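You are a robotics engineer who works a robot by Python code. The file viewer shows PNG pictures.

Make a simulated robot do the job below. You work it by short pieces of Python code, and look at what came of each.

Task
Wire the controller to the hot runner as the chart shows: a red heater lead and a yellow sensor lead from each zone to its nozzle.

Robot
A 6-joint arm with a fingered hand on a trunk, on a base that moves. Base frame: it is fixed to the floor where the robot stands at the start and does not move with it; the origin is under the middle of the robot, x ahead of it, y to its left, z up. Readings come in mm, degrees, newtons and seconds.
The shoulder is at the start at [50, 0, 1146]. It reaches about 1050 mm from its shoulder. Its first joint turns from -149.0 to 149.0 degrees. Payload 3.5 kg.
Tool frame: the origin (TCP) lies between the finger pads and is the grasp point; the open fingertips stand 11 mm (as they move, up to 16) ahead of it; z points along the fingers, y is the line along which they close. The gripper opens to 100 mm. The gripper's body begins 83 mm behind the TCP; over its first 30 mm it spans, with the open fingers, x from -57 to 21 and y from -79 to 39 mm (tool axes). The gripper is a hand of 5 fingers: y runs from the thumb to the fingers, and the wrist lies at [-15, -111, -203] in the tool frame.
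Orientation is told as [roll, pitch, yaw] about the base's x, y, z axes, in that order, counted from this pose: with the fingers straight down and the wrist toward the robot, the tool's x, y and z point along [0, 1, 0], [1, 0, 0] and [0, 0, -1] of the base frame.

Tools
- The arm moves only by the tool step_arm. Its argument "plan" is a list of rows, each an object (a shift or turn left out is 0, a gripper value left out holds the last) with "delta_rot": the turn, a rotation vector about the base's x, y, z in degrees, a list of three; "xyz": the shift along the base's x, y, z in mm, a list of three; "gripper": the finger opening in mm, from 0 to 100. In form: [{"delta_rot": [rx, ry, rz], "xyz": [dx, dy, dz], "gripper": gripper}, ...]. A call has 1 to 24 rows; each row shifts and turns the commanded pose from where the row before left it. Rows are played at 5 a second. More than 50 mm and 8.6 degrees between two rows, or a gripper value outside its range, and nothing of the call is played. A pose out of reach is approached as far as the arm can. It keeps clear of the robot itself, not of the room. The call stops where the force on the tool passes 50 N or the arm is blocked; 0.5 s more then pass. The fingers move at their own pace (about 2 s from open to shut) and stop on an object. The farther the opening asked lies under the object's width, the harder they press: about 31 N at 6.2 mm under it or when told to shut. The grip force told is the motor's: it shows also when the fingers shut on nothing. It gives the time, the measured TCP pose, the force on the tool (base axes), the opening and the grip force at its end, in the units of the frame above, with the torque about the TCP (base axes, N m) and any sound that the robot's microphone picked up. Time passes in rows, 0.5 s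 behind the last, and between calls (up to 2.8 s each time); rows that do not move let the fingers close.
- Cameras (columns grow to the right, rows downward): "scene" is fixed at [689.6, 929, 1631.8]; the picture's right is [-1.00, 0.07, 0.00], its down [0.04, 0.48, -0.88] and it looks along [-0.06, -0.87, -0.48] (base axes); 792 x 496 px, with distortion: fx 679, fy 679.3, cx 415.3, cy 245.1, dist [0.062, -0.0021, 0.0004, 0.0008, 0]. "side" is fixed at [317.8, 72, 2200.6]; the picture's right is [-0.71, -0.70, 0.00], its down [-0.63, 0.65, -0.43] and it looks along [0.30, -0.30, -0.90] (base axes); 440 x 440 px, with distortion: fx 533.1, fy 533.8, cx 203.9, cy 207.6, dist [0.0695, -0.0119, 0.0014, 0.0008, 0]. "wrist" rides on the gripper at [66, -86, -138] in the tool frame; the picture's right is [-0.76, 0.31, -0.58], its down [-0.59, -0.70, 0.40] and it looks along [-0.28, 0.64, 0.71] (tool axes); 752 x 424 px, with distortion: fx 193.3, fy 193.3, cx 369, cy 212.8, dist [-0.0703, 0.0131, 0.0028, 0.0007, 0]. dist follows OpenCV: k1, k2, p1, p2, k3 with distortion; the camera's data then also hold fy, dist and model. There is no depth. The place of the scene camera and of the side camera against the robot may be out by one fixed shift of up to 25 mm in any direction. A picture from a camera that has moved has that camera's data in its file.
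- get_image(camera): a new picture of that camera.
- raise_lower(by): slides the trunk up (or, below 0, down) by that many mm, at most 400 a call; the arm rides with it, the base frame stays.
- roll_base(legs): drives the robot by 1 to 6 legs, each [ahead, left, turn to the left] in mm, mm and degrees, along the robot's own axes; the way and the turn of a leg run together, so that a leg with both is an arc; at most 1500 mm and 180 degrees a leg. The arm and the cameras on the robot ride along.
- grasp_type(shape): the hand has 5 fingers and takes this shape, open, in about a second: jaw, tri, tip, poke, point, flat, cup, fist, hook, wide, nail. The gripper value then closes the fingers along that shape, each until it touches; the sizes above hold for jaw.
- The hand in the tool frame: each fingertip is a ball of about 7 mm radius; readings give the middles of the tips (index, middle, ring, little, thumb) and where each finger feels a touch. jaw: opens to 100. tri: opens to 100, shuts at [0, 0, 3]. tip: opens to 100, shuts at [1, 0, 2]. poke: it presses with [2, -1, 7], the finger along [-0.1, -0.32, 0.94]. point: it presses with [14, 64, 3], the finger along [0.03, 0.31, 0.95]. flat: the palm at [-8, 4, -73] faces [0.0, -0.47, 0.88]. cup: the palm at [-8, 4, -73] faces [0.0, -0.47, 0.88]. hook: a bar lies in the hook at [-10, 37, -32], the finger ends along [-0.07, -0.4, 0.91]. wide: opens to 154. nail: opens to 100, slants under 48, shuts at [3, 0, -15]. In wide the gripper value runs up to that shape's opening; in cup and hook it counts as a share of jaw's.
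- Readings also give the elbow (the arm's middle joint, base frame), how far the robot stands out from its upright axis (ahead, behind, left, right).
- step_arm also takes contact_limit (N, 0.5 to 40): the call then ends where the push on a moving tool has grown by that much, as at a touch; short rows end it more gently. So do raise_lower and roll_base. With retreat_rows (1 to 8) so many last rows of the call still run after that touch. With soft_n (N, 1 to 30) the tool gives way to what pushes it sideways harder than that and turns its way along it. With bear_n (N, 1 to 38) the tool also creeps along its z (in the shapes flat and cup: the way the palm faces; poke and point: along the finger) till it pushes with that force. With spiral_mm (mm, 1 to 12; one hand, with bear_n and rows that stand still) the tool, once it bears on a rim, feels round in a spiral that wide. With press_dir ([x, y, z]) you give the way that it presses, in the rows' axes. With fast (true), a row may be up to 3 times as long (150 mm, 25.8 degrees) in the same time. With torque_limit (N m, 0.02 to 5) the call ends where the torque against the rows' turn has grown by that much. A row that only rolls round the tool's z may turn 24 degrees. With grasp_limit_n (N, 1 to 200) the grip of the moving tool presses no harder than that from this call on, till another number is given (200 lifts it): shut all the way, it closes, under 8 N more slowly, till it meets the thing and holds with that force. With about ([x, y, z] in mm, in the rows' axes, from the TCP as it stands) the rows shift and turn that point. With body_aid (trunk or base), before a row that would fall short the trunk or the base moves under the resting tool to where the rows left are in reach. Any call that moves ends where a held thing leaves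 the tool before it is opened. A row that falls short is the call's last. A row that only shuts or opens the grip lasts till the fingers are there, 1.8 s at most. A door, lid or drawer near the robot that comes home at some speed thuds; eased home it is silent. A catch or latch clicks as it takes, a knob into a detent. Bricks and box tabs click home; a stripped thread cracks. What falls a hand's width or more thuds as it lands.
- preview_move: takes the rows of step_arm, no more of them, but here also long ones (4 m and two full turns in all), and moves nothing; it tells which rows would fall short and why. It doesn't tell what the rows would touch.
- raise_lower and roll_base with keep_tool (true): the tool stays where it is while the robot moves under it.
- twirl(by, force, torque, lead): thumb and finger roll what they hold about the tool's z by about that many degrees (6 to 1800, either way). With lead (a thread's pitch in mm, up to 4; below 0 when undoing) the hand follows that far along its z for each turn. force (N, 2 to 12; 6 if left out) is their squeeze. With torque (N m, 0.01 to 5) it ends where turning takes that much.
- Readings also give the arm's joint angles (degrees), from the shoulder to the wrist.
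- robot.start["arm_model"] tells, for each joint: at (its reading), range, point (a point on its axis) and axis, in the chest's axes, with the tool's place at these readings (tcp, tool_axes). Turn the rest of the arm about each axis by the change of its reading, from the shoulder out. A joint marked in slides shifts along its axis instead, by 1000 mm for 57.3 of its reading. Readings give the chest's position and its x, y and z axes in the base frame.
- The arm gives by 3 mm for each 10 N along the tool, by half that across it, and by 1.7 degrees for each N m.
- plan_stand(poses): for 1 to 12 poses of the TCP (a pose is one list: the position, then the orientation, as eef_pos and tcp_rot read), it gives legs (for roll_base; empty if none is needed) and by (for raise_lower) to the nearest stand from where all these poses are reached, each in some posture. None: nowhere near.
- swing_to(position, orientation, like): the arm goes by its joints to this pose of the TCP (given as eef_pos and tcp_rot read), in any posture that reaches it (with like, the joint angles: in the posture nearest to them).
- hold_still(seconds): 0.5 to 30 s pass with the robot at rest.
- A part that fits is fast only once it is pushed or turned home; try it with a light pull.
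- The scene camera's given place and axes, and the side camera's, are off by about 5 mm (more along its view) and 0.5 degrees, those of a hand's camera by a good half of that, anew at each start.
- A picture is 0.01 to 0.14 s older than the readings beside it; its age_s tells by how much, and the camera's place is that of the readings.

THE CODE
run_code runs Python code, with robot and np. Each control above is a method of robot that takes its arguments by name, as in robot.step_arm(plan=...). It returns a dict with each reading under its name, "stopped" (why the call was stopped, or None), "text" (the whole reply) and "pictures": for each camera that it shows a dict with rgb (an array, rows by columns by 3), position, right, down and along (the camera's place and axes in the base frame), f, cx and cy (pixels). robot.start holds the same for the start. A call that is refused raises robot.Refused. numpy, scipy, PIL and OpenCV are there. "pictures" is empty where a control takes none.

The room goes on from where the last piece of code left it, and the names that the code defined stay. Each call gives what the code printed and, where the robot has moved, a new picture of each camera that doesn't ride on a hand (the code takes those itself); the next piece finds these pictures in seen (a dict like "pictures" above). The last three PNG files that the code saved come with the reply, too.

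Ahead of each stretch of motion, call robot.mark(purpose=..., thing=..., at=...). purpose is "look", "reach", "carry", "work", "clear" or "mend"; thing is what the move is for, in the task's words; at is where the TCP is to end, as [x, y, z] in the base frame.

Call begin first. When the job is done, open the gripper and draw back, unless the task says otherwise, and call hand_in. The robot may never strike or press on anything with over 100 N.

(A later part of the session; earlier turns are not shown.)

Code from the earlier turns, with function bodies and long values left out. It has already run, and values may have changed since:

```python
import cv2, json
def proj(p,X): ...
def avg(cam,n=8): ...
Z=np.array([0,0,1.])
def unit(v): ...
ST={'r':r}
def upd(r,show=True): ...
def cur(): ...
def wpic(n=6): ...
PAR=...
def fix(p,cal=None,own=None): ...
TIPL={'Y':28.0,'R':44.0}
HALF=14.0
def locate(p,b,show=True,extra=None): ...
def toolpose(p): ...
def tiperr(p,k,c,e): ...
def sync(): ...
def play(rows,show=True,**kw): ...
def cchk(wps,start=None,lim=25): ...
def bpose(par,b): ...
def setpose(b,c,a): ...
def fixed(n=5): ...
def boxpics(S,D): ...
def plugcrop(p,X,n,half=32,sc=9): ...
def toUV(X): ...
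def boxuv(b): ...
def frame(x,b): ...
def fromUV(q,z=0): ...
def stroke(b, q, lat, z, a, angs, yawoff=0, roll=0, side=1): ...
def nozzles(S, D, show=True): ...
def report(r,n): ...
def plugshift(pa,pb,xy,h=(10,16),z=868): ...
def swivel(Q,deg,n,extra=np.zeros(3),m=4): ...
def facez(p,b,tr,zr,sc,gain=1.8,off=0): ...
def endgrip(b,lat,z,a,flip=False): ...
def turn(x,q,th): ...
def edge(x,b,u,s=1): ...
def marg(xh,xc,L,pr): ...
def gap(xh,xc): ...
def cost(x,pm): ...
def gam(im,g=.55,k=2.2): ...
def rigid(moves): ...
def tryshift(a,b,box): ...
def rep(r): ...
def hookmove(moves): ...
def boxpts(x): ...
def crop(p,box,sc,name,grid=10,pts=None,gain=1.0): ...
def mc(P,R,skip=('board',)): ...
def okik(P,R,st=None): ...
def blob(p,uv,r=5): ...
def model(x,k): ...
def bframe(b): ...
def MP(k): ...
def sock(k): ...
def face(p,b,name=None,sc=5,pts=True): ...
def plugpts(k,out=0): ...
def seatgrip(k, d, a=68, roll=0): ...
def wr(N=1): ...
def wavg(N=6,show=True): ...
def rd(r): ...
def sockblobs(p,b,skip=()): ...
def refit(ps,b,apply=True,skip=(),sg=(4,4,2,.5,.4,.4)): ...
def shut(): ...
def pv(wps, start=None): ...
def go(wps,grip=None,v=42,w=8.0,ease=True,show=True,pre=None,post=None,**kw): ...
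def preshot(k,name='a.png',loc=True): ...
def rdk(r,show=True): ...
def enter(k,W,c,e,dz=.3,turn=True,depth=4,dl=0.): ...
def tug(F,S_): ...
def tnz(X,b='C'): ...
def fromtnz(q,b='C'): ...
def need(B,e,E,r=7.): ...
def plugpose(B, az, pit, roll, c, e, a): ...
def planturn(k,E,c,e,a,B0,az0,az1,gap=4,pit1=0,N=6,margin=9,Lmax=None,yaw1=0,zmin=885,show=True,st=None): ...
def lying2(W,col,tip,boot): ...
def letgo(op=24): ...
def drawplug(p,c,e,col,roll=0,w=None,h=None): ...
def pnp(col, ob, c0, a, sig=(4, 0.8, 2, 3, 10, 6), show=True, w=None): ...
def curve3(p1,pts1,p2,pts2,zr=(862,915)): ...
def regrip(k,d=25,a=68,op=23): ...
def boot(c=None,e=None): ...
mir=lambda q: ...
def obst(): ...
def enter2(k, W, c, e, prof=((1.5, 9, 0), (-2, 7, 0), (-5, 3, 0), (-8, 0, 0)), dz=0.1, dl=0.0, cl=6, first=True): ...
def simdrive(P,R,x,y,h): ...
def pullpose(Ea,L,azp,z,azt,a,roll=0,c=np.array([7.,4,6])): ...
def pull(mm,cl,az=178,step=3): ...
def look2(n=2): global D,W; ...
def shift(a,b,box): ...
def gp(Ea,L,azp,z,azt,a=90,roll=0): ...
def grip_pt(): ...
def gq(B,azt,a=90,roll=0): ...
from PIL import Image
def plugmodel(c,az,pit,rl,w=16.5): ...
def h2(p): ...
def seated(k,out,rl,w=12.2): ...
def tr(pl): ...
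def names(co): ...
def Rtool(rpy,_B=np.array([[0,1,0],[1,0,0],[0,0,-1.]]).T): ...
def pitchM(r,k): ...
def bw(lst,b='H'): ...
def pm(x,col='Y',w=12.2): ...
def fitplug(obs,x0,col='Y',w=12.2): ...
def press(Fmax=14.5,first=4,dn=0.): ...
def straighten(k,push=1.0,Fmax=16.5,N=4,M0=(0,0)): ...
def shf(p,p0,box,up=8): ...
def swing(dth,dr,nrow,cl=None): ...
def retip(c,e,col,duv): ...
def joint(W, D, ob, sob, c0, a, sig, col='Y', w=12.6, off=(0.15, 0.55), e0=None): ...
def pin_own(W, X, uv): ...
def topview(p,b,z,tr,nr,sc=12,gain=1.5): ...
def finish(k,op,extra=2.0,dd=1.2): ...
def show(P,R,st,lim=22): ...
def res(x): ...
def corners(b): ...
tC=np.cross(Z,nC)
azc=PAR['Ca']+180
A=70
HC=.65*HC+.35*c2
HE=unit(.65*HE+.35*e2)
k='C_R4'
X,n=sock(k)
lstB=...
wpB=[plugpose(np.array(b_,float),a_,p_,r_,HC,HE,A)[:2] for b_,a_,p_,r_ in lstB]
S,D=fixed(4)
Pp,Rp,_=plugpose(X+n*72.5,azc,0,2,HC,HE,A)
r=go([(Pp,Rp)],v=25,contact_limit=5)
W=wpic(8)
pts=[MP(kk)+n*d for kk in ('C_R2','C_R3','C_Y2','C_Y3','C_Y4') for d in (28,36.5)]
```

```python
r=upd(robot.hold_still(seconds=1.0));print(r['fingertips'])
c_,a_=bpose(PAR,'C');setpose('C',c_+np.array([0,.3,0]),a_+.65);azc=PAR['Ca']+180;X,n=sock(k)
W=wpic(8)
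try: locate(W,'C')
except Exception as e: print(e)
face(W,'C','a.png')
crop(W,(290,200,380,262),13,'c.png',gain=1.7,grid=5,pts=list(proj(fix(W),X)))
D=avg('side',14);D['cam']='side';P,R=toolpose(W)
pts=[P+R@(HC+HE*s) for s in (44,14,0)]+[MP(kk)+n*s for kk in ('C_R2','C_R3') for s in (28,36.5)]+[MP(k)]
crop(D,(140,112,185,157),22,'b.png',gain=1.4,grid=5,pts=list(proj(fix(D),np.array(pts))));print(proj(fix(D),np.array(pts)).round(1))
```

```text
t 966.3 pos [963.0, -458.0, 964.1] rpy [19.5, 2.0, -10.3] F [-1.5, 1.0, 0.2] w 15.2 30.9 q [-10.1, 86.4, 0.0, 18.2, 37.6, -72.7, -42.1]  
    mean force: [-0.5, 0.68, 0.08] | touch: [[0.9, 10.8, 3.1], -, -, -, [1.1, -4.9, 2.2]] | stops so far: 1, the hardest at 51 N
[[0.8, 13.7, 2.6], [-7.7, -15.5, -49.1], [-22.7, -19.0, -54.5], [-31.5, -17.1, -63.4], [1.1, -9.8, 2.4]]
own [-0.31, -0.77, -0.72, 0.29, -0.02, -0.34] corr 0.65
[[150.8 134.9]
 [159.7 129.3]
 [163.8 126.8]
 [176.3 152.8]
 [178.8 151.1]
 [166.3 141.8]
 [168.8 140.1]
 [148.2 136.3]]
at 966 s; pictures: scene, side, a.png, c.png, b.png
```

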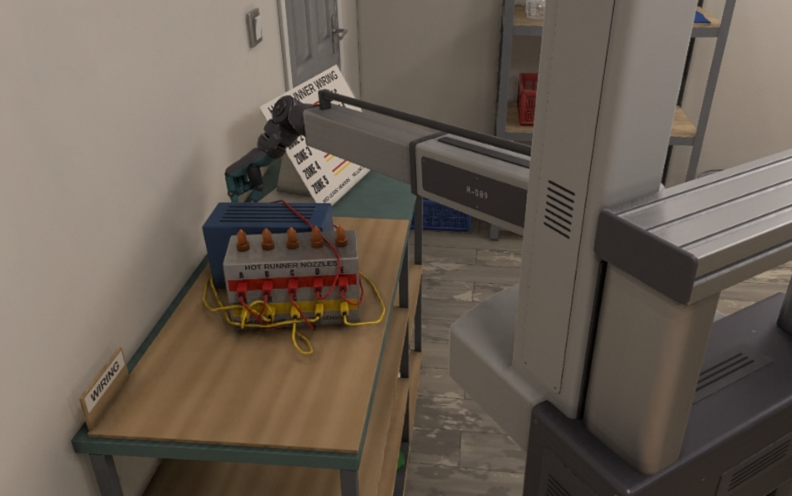

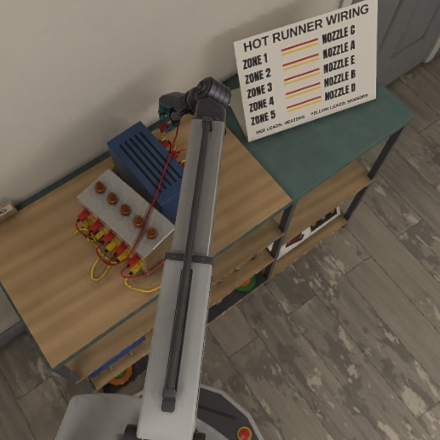

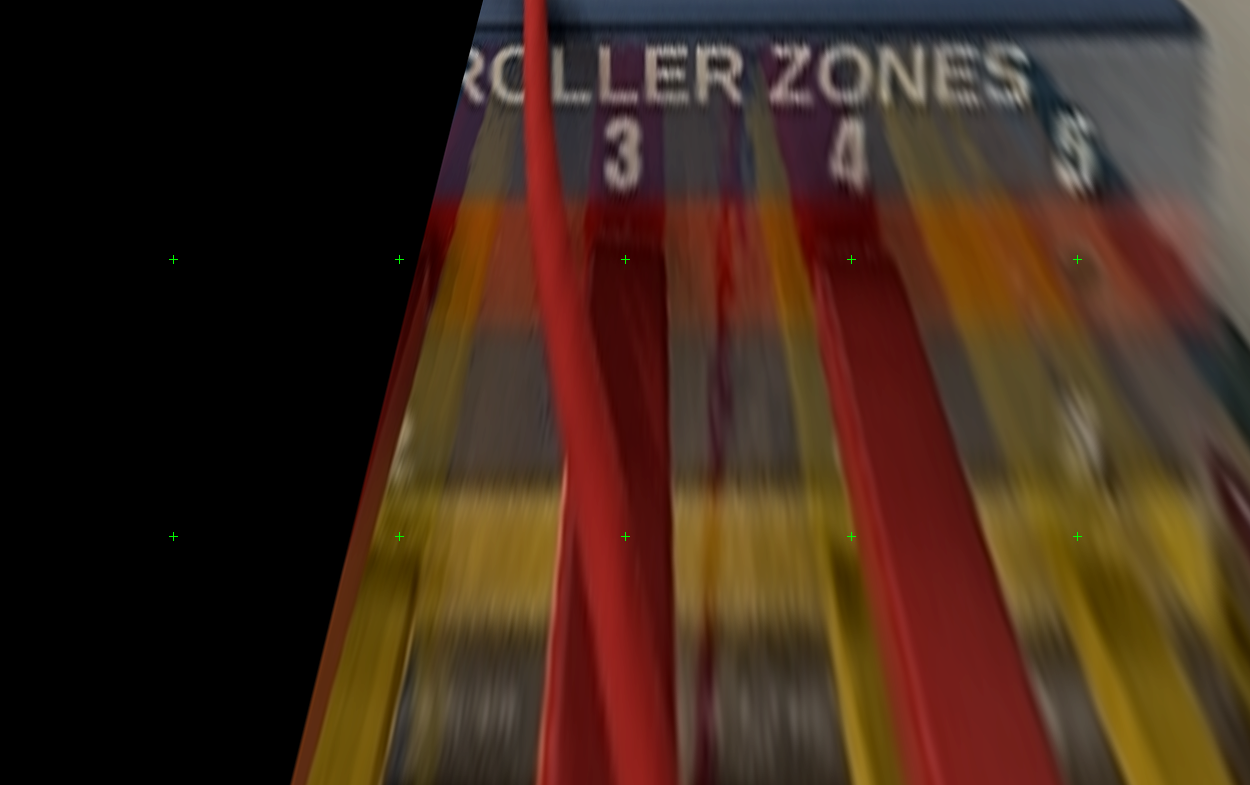

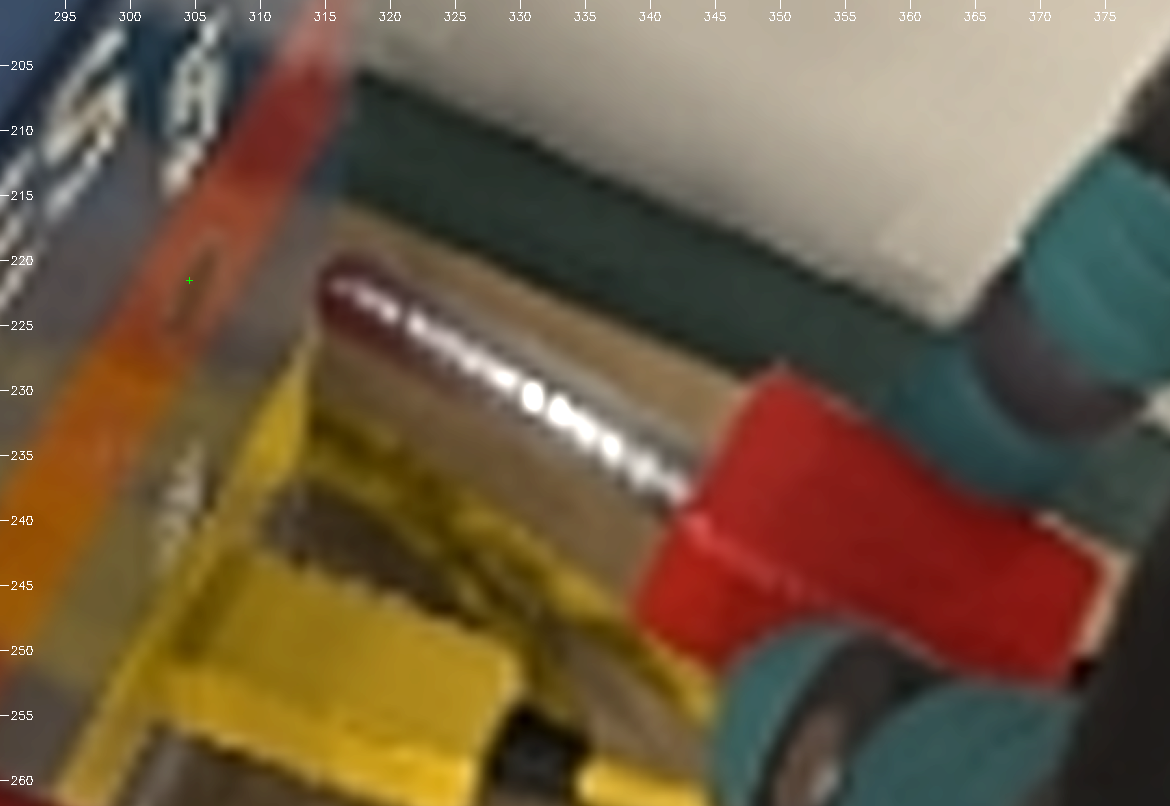

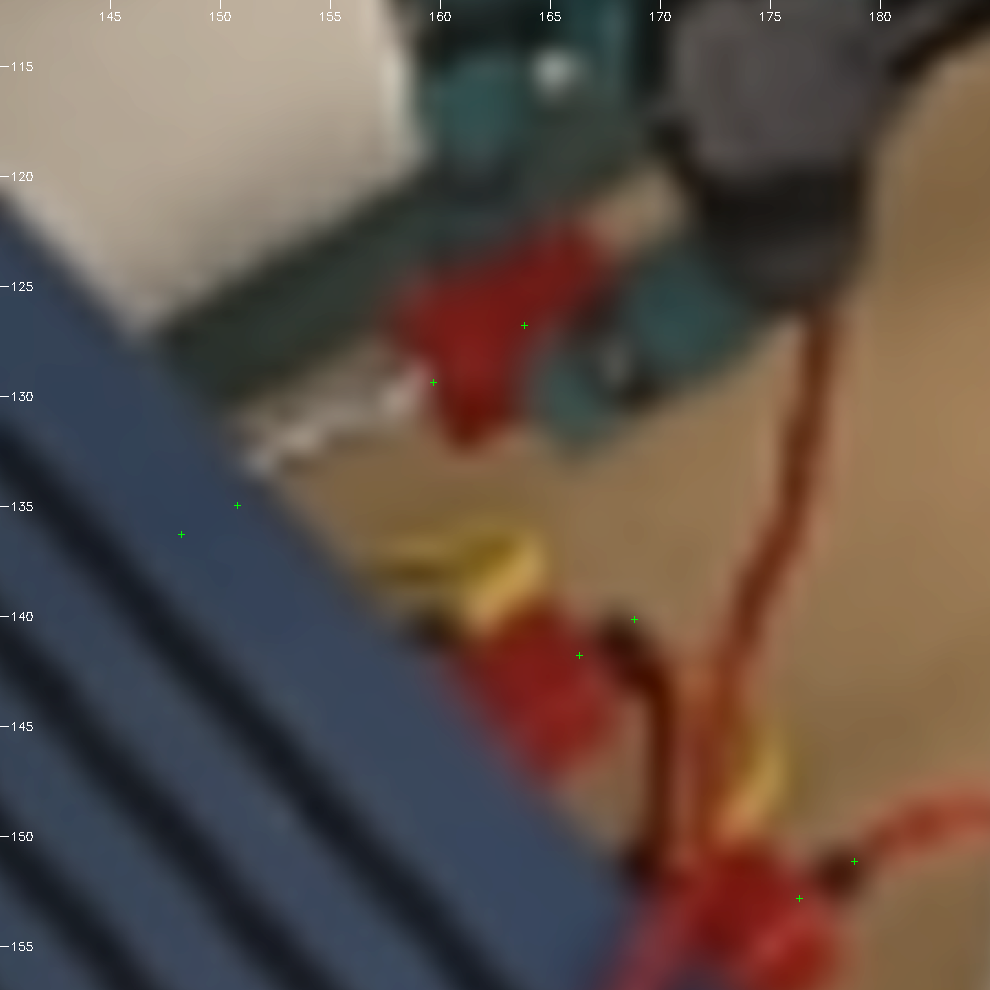

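```python
pin_own(W,X,(304.9,221.8))
ob={0:(350,227.7),2:(343,239.5),3:(338.5,247.5),4:(375.3,243.3),8:(314.2,221.2),9:(344.3,237.5)}
c3,e3=joint(W,D,ob,[(151.8,132.9),(154,131.7),(158,129.8)],HC,A,(4,1.2,1.2,8,3,8),col='R',w=16,off=(.5,-.1),e0=np.array([0,-1,0,-2,0,3.]));tiperr(W,k,c3,e3)
c4,e4=joint(W,D,ob,[],HC,A,(4,1.2,1.2,8,3,8),col='R',w=16,e0=np.array([0,-1,0,-2,0,3.]));tiperr(W,k,c4,e4)
```

```text
own [-0.2 -0.4 -0.6  0.3 -0.  -0.3] [[304.9 221.8]]
fwd,lat,up,yaw,pitch,roll [ 1.1 -1.  -0.5  3.   4.9  5.2] res [-0.2 -1.1 -0.7  0.5 -1.7  1.5  1.8 -1.4  1.1 -0.1 -1.   0.4 -0.1  0.2  0.4]
C_R4 tip: right 3.73 up 1.06 gap 7.53 | axis right 6.3 up 4.6 deg
fwd,lat,up,yaw,pitch,roll [ 1.1 -1.  -0.5  3.   4.9  5.3] res [-0.2 -1.  -0.7  0.5 -1.7  1.6  1.8 -1.4  1.1 -0.1 -1.   0.4]
C_R4 tip: right 3.74 up 1.01 gap 7.53 | axis right 6.4 up 4.6 deg
at 966 s; pictures: none, as the robot has not moved
```

```python
T=c3+e3*44;HE=unit(e3-np.array([0,.045,0]));HC=T-HE*44;Spre=S
ok=enter(k,W,HC,HE,dz=.1,dl=.3,depth=8)
W2=wpic();crop(W2,(298,205,388,270),12,'a.png',gain=1.7,grid=5);print(ok,pitchM(ST['r'],k),ST['r']['joint angles'])
```

```text
C_R4 tip: right 3.73 up 1.06 gap 7.53 | axis right 3.8 up 4.7 deg
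depth 1.8 axial 3.1 side 0.1 up 1.3 yaw@pin -0.048 tips [1.1, 14.8, 2.9] [-1.3, -9.0, 1.4] [] STOP
False (np.float64(-0.043), np.float64(-0.032)) [-11.3, 87.0, 0.0, 17.5, 35.4, -71.7, -45.5]
at 968 s; pictures: scene, side, a.png
```

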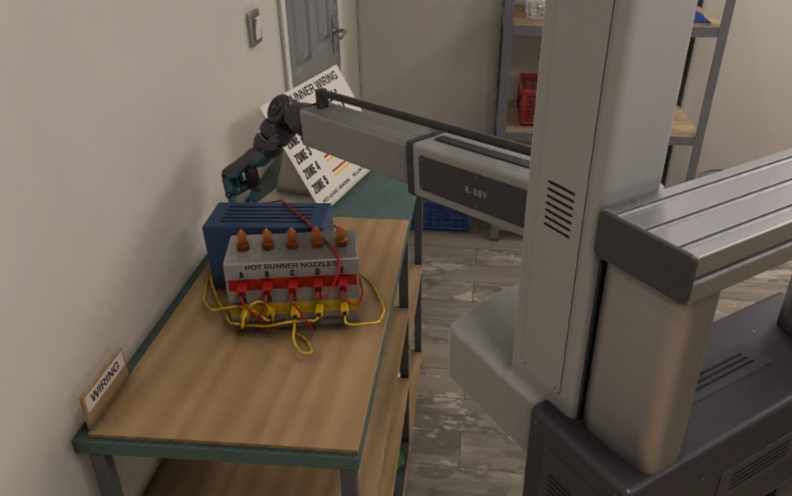

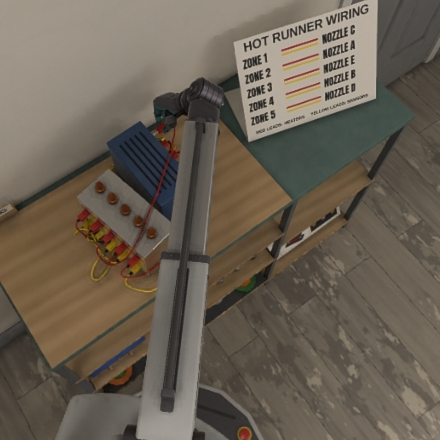

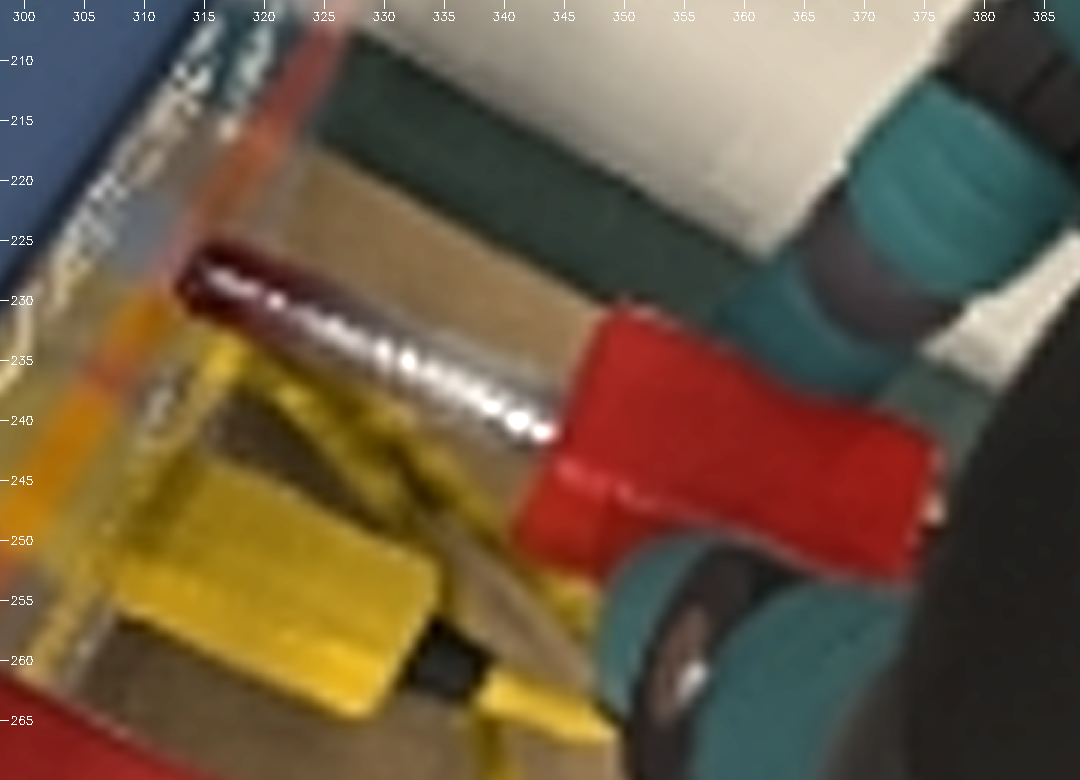

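```python
W2=wpic(8);W2['own']=W['own'].copy()
crop(W2,(300,210,380,260),15,'a.png',gain=1.7,grid=5,pts=list(proj(fix(W2),np.array([X,X+tC*4,X-tC*4]))))
D=avg('side',14);D['cam']='side';crop(D,(140,112,185,157),18,'b.png',gain=1.4,grid=5)
face(W2,'C','c.png');print(ST['r']['force'],ST['r']['moment'])
```

```text
[-0.3, -3.1, 1.3] [0.0, 0.0, -0.05]
at 968 s; pictures: a.png, b.png, c.png
```

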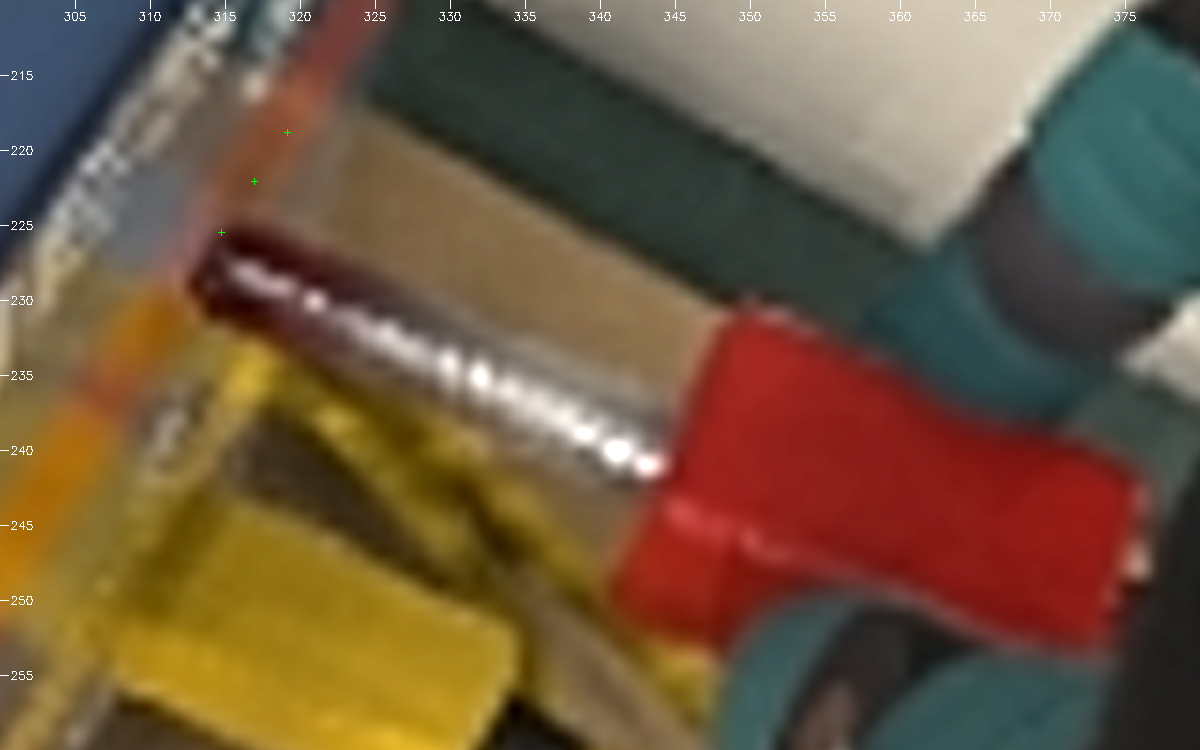

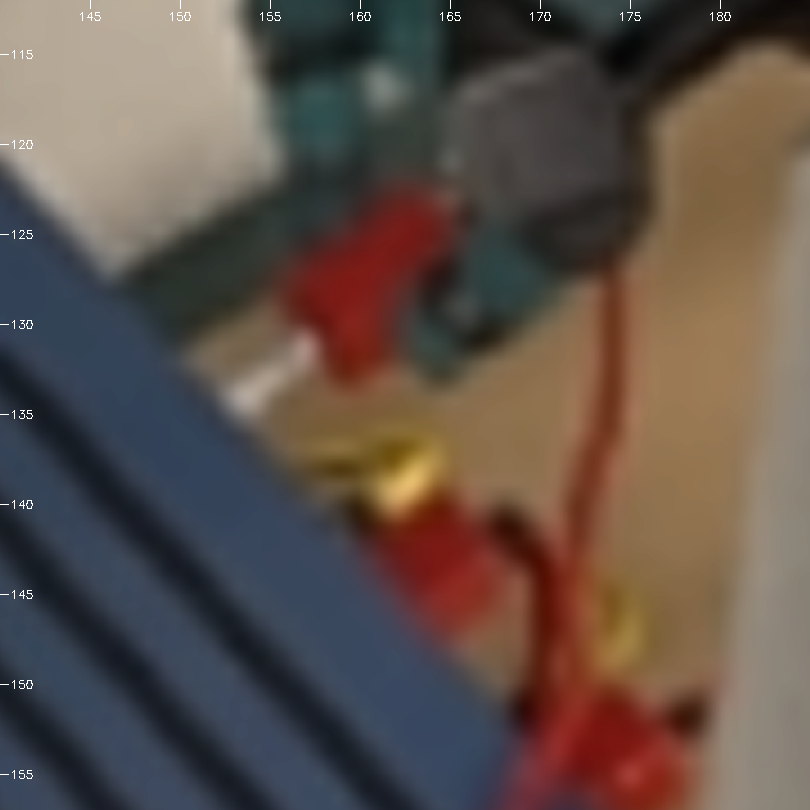

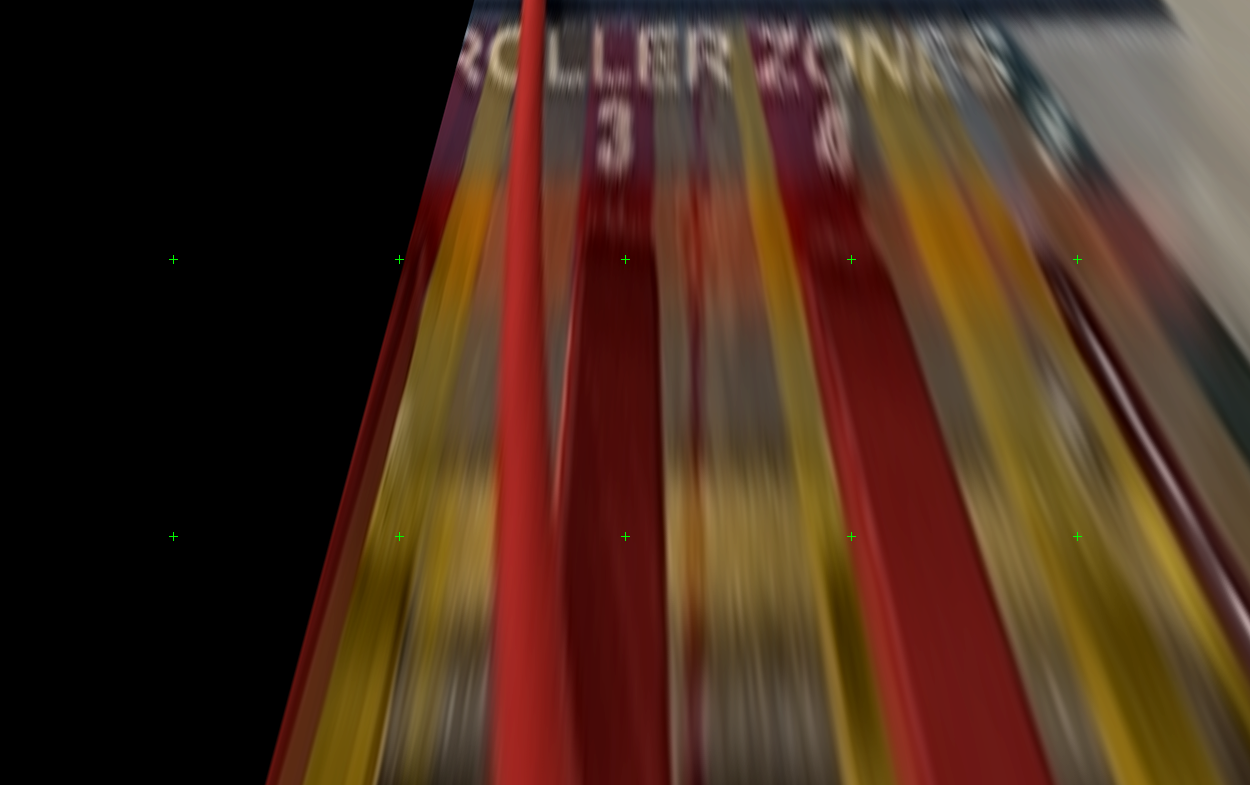

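```python
locate(W2,'C')
ob={0:(349,229.8),2:(344,243),3:(340.3,250.3),4:(376.5,241),8:(312.8,226.8),9:(344.8,240.3)}
c5,e5=joint(W2,D,ob,[(153.3,134.2),(156.8,131.5)],c3,A,(4,1.2,1.2,8,2,8),col='R',w=16,off=(.5,-.1),e0=np.array([0,0,0,-2,4.5,3.]));er=tiperr(W2,k,c5,e5)
robot.mark(purpose='mend',thing='red heater plug on the rim of zone 5 socket',at=(cur()[0]+n*3+tC*3).tolist())
sync()
r=play([{'xyz':(n*3.8).tolist()},{'xyz':(-tC*er[0]*.75-Z*er[1]*.7).tolist()},{},{},{},{}]);print(r['fingertips'])
W=wpic(8);locate(W,'C')
crop(W,(300,210,380,260),15,'a.png',gain=1.7,grid=5,pts=list(proj(fix(W),np.array([X,X+tC*4,X-tC*4]))))
D=avg('side',14);D['cam']='side';crop(D,(140,112,185,157),18,'b.png',gain=1.4,grid=5)
face(W,'C','c.png')
```

```text
own [1.4, -0.71, -0.26, 0.14, 0.03, -0.02] corr 0.52
fwd,lat,up,yaw,pitch,roll [-1.3  0.4 -0.5 -4.7  4.7  1.8] res [ 0.5 -1.6 -0.2  0.6 -1.6  1.3  1.3 -0.4  0.6  0.1 -0.8 -0.4  0.4  0.5]
C_R4 tip: right -4.13 up -0.64 gap -0.68 | axis right -4.9 up -0.0 deg
t 969.4 pos [967.0, -451.2, 966.9] rpy [14.9, 1.9, -6.9] F [-0.4, 0.3, 0.0] w 14.8 30.9 q [-11.2, 87.0, 0.0, 17.8, 35.4, -71.9, -45.5]  
    mean force: [-0.66, 0.87, 0.43] | touch: [[1.3, 10.5, 3.5], -, -, -, [0.3, -5.3, 1.9]] | joints allow a turn about the tool's z of: [100.0, -10.0] | stops so far: 1, the hardest at 51 N
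[[1.1, 14.8, 2.9], [-7.7, -15.5, -49.1], [-22.7, -19.0, -54.5], [-31.5, -17.1, -63.4], [0.0, -9.1, 1.6]]
own [0.06, -0.35, -0.07, -0.04, 0.0, 0.03] corr 0.11
at 969 s; pictures: scene, side, a.png, b.png, c.png
```

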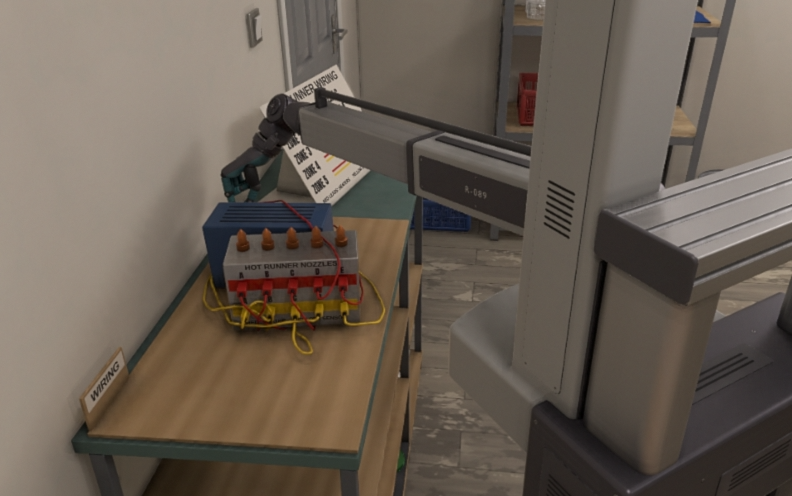

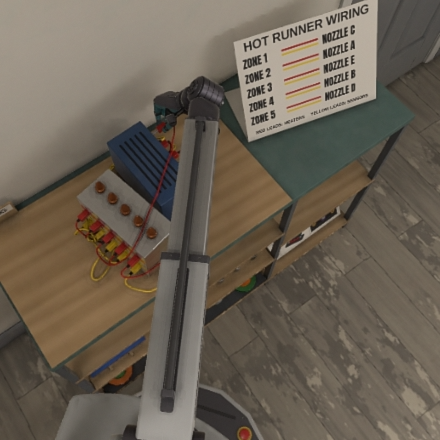

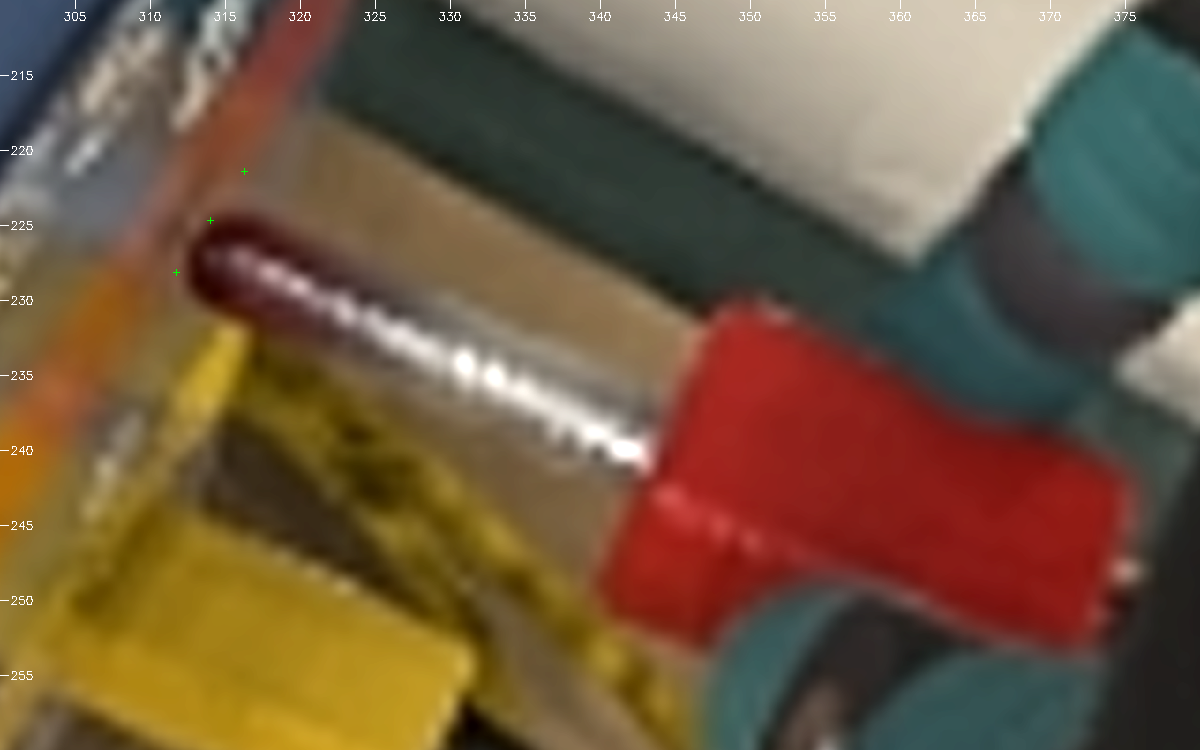

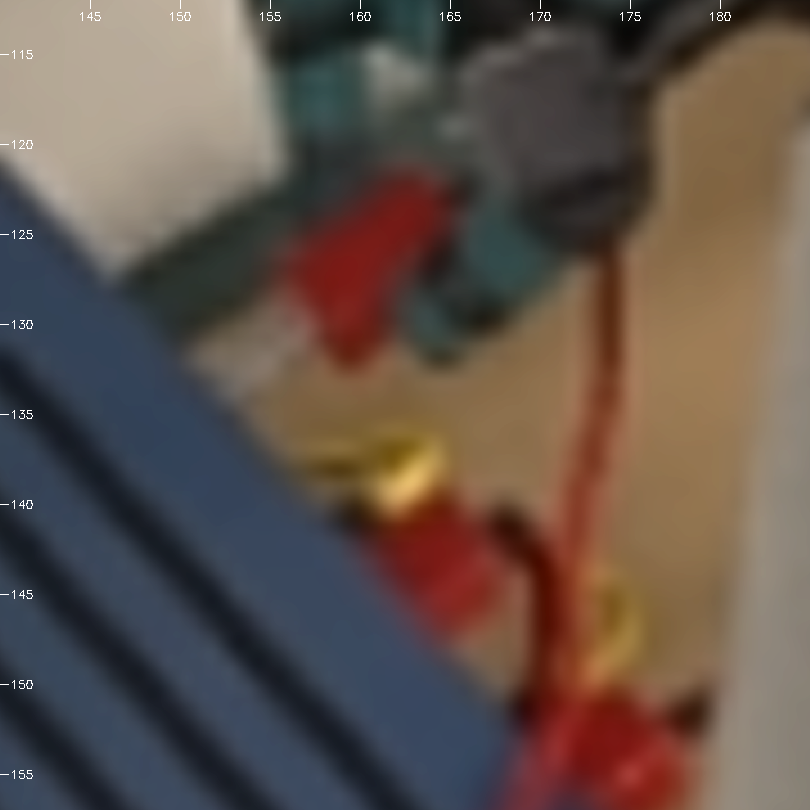

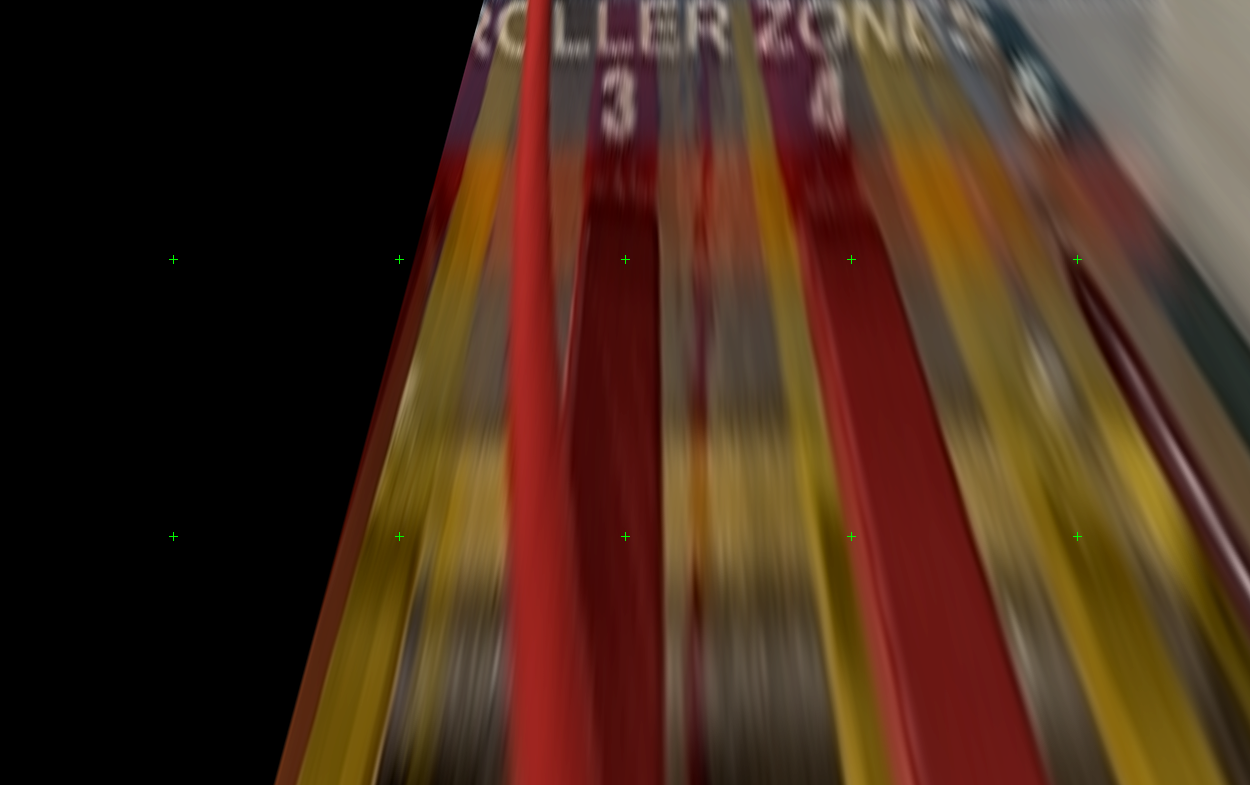

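```python
import inspect
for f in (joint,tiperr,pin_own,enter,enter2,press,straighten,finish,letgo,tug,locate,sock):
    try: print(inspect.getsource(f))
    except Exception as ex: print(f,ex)
print(cur())
print(c5,e5)
```

```text
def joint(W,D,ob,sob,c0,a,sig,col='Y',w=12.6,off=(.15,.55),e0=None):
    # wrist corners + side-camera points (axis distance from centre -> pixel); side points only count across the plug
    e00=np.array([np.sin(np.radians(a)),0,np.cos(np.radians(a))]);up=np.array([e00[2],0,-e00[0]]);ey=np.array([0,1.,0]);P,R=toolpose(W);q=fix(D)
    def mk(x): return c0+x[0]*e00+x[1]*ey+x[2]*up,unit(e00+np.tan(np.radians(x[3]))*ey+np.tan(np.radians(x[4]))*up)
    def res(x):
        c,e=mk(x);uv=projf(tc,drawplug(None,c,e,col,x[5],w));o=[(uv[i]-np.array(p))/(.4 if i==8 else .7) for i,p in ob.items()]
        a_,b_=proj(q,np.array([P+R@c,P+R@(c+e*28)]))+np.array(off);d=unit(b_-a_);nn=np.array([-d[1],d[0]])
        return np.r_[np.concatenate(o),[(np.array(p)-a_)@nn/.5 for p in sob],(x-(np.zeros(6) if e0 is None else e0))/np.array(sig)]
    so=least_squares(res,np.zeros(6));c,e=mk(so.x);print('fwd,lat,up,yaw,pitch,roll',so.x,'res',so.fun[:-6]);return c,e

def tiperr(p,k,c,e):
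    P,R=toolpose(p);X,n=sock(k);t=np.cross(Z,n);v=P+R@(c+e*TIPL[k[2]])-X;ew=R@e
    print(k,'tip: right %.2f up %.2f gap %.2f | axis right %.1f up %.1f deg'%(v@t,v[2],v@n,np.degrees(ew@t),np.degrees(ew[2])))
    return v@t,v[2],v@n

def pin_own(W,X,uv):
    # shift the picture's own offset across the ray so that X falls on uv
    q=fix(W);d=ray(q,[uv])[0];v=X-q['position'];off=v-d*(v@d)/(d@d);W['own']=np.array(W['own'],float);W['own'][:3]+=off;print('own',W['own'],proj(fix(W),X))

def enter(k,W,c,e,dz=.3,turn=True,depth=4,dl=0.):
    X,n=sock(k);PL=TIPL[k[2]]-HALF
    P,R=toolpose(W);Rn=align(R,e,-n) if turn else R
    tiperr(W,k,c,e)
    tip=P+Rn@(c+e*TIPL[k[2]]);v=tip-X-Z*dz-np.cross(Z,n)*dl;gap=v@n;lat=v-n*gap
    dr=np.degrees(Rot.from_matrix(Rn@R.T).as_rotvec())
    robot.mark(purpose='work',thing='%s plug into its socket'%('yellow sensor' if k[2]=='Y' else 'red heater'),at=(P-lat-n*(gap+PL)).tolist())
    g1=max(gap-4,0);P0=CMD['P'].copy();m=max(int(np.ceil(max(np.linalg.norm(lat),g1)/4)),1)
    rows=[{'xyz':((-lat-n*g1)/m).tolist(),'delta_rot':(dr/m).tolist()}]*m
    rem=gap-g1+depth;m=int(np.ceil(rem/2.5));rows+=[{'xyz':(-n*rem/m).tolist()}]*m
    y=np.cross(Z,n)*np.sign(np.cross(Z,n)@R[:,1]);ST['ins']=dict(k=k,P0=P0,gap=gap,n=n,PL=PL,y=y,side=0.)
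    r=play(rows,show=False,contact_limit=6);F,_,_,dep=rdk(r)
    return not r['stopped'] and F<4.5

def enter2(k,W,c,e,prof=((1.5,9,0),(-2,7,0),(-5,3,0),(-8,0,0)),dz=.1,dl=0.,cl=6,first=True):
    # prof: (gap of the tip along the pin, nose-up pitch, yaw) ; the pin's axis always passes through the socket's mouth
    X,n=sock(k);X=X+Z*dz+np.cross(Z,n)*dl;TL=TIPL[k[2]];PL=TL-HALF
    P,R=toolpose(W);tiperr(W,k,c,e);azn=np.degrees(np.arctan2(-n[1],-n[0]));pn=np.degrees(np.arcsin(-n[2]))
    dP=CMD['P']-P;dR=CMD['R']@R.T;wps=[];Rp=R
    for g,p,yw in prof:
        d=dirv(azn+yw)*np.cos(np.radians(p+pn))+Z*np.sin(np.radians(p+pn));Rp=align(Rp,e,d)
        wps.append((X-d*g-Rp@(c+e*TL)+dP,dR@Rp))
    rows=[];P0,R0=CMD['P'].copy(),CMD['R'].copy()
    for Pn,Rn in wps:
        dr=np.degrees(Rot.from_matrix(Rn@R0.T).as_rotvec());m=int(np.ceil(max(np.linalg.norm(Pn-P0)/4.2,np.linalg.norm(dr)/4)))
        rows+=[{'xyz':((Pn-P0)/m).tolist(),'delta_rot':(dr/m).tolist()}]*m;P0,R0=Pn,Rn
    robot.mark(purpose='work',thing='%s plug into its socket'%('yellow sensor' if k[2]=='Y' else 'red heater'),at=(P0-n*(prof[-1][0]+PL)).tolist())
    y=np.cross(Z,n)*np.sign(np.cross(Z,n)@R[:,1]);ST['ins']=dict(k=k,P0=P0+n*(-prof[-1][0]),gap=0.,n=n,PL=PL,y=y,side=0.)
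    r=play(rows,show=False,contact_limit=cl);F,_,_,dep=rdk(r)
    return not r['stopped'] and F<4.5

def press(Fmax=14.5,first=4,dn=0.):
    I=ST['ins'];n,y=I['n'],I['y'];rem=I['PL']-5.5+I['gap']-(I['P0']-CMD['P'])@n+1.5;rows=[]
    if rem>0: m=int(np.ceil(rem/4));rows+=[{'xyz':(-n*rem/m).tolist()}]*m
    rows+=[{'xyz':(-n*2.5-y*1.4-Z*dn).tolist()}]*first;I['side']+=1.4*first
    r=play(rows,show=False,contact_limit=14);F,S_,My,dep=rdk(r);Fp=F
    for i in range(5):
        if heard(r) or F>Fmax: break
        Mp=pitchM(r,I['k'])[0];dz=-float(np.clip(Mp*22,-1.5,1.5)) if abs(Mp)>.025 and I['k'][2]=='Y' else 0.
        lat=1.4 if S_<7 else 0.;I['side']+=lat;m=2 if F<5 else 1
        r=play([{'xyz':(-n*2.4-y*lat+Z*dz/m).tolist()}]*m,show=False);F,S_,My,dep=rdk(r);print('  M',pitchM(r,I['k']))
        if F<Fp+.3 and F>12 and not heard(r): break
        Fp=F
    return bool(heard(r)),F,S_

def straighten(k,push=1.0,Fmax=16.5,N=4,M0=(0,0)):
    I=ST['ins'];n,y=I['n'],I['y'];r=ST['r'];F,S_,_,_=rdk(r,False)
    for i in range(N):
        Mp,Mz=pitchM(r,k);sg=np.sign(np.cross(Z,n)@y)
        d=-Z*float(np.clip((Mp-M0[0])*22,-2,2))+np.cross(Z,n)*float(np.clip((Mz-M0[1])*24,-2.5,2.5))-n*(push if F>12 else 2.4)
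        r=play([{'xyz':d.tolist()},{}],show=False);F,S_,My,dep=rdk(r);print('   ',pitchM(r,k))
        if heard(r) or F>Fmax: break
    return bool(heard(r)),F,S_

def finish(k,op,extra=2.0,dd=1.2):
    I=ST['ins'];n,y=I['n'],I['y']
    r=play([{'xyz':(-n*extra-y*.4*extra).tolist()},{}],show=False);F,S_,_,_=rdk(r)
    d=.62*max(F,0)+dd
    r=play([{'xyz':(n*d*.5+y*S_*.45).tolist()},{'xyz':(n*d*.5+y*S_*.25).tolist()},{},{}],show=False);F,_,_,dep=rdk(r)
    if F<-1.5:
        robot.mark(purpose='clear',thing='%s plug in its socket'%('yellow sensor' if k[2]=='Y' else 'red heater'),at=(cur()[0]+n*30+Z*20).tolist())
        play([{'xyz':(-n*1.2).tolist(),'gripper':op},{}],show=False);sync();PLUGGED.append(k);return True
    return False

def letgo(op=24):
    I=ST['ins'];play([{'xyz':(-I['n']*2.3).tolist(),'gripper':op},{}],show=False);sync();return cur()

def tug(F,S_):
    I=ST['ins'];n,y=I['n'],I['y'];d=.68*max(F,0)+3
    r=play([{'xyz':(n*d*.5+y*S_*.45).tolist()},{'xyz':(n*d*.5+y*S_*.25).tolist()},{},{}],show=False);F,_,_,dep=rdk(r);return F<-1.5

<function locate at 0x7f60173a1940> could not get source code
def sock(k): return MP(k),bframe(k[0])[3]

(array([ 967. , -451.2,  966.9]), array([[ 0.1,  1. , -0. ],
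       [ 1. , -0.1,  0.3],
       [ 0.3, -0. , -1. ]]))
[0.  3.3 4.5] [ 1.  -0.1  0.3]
at 969 s; pictures: none, as the robot has not moved
```

```python
print(W.keys(), W['own'])
k='C_R4';X,n=sock(k);print(X,n,TIPL,HALF)
print(proj(fix(W),X))
print(ST['ins'])
```

```text
dict_keys(['position', 'right', 'down', 'along', 'f', 'cx', 'cy', 'fy', 'dist', 'model', 'age_s', 'rgb', 'P', 'R', 'cam', 'own']) [ 0.1 -0.4 -0.1 -0.   0.   0. ]
[ 975.9 -405.8  961.3] [-0.1 -1.  -0. ] {'Y': 28.0, 'R': 44.0} 14.0
[[314.  224.7]]
{'k': 'C_R4', 'P0': array([ 964.3, -457.7,  964.1]), 'gap': np.float64(7.302307729403105), 'n': array([-0.1, -1. , -0. ]), 'PL': 30.0, 'y': array([ 1. , -0.1,  0. ]), 'side': 0.0}
at 969 s; pictures: none, as the robot has not moved
```

```python
W2=wpic(10);W2['own']=np.array(W['own']).copy();S,D=fixed(8)
pts=proj(fix(W2),np.array([sock('C_R%d'%i)[0] for i in range(5)]+[sock('C_Y%d'%i)[0] for i in range(5)]))
print(pts)
crop(W2,(285,200,385,265),12,'a.png',grid=10)
crop(W2,(240,140,440,300),6,'b.png',grid=20,pts=list(pts))
crop(D,(125,105,185,165),16,'c.png',grid=10,pts=list(proj(fix(D),X[None])+np.array([.5,-.1])))
```

```text
[[-154.1  902.9]
 [ 181.5  432.3]
 [ 244.7  332.9]
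 [ 285.   269.4]
 [ 314.   224.7]
 [ 137.8  522.7]
 [ 214.6  400.9]
 [ 254.4  334.7]
 [ 283.9  285.9]
 [ 307.   248.3]]
at 969 s; pictures: a.png, b.png, c.png
```

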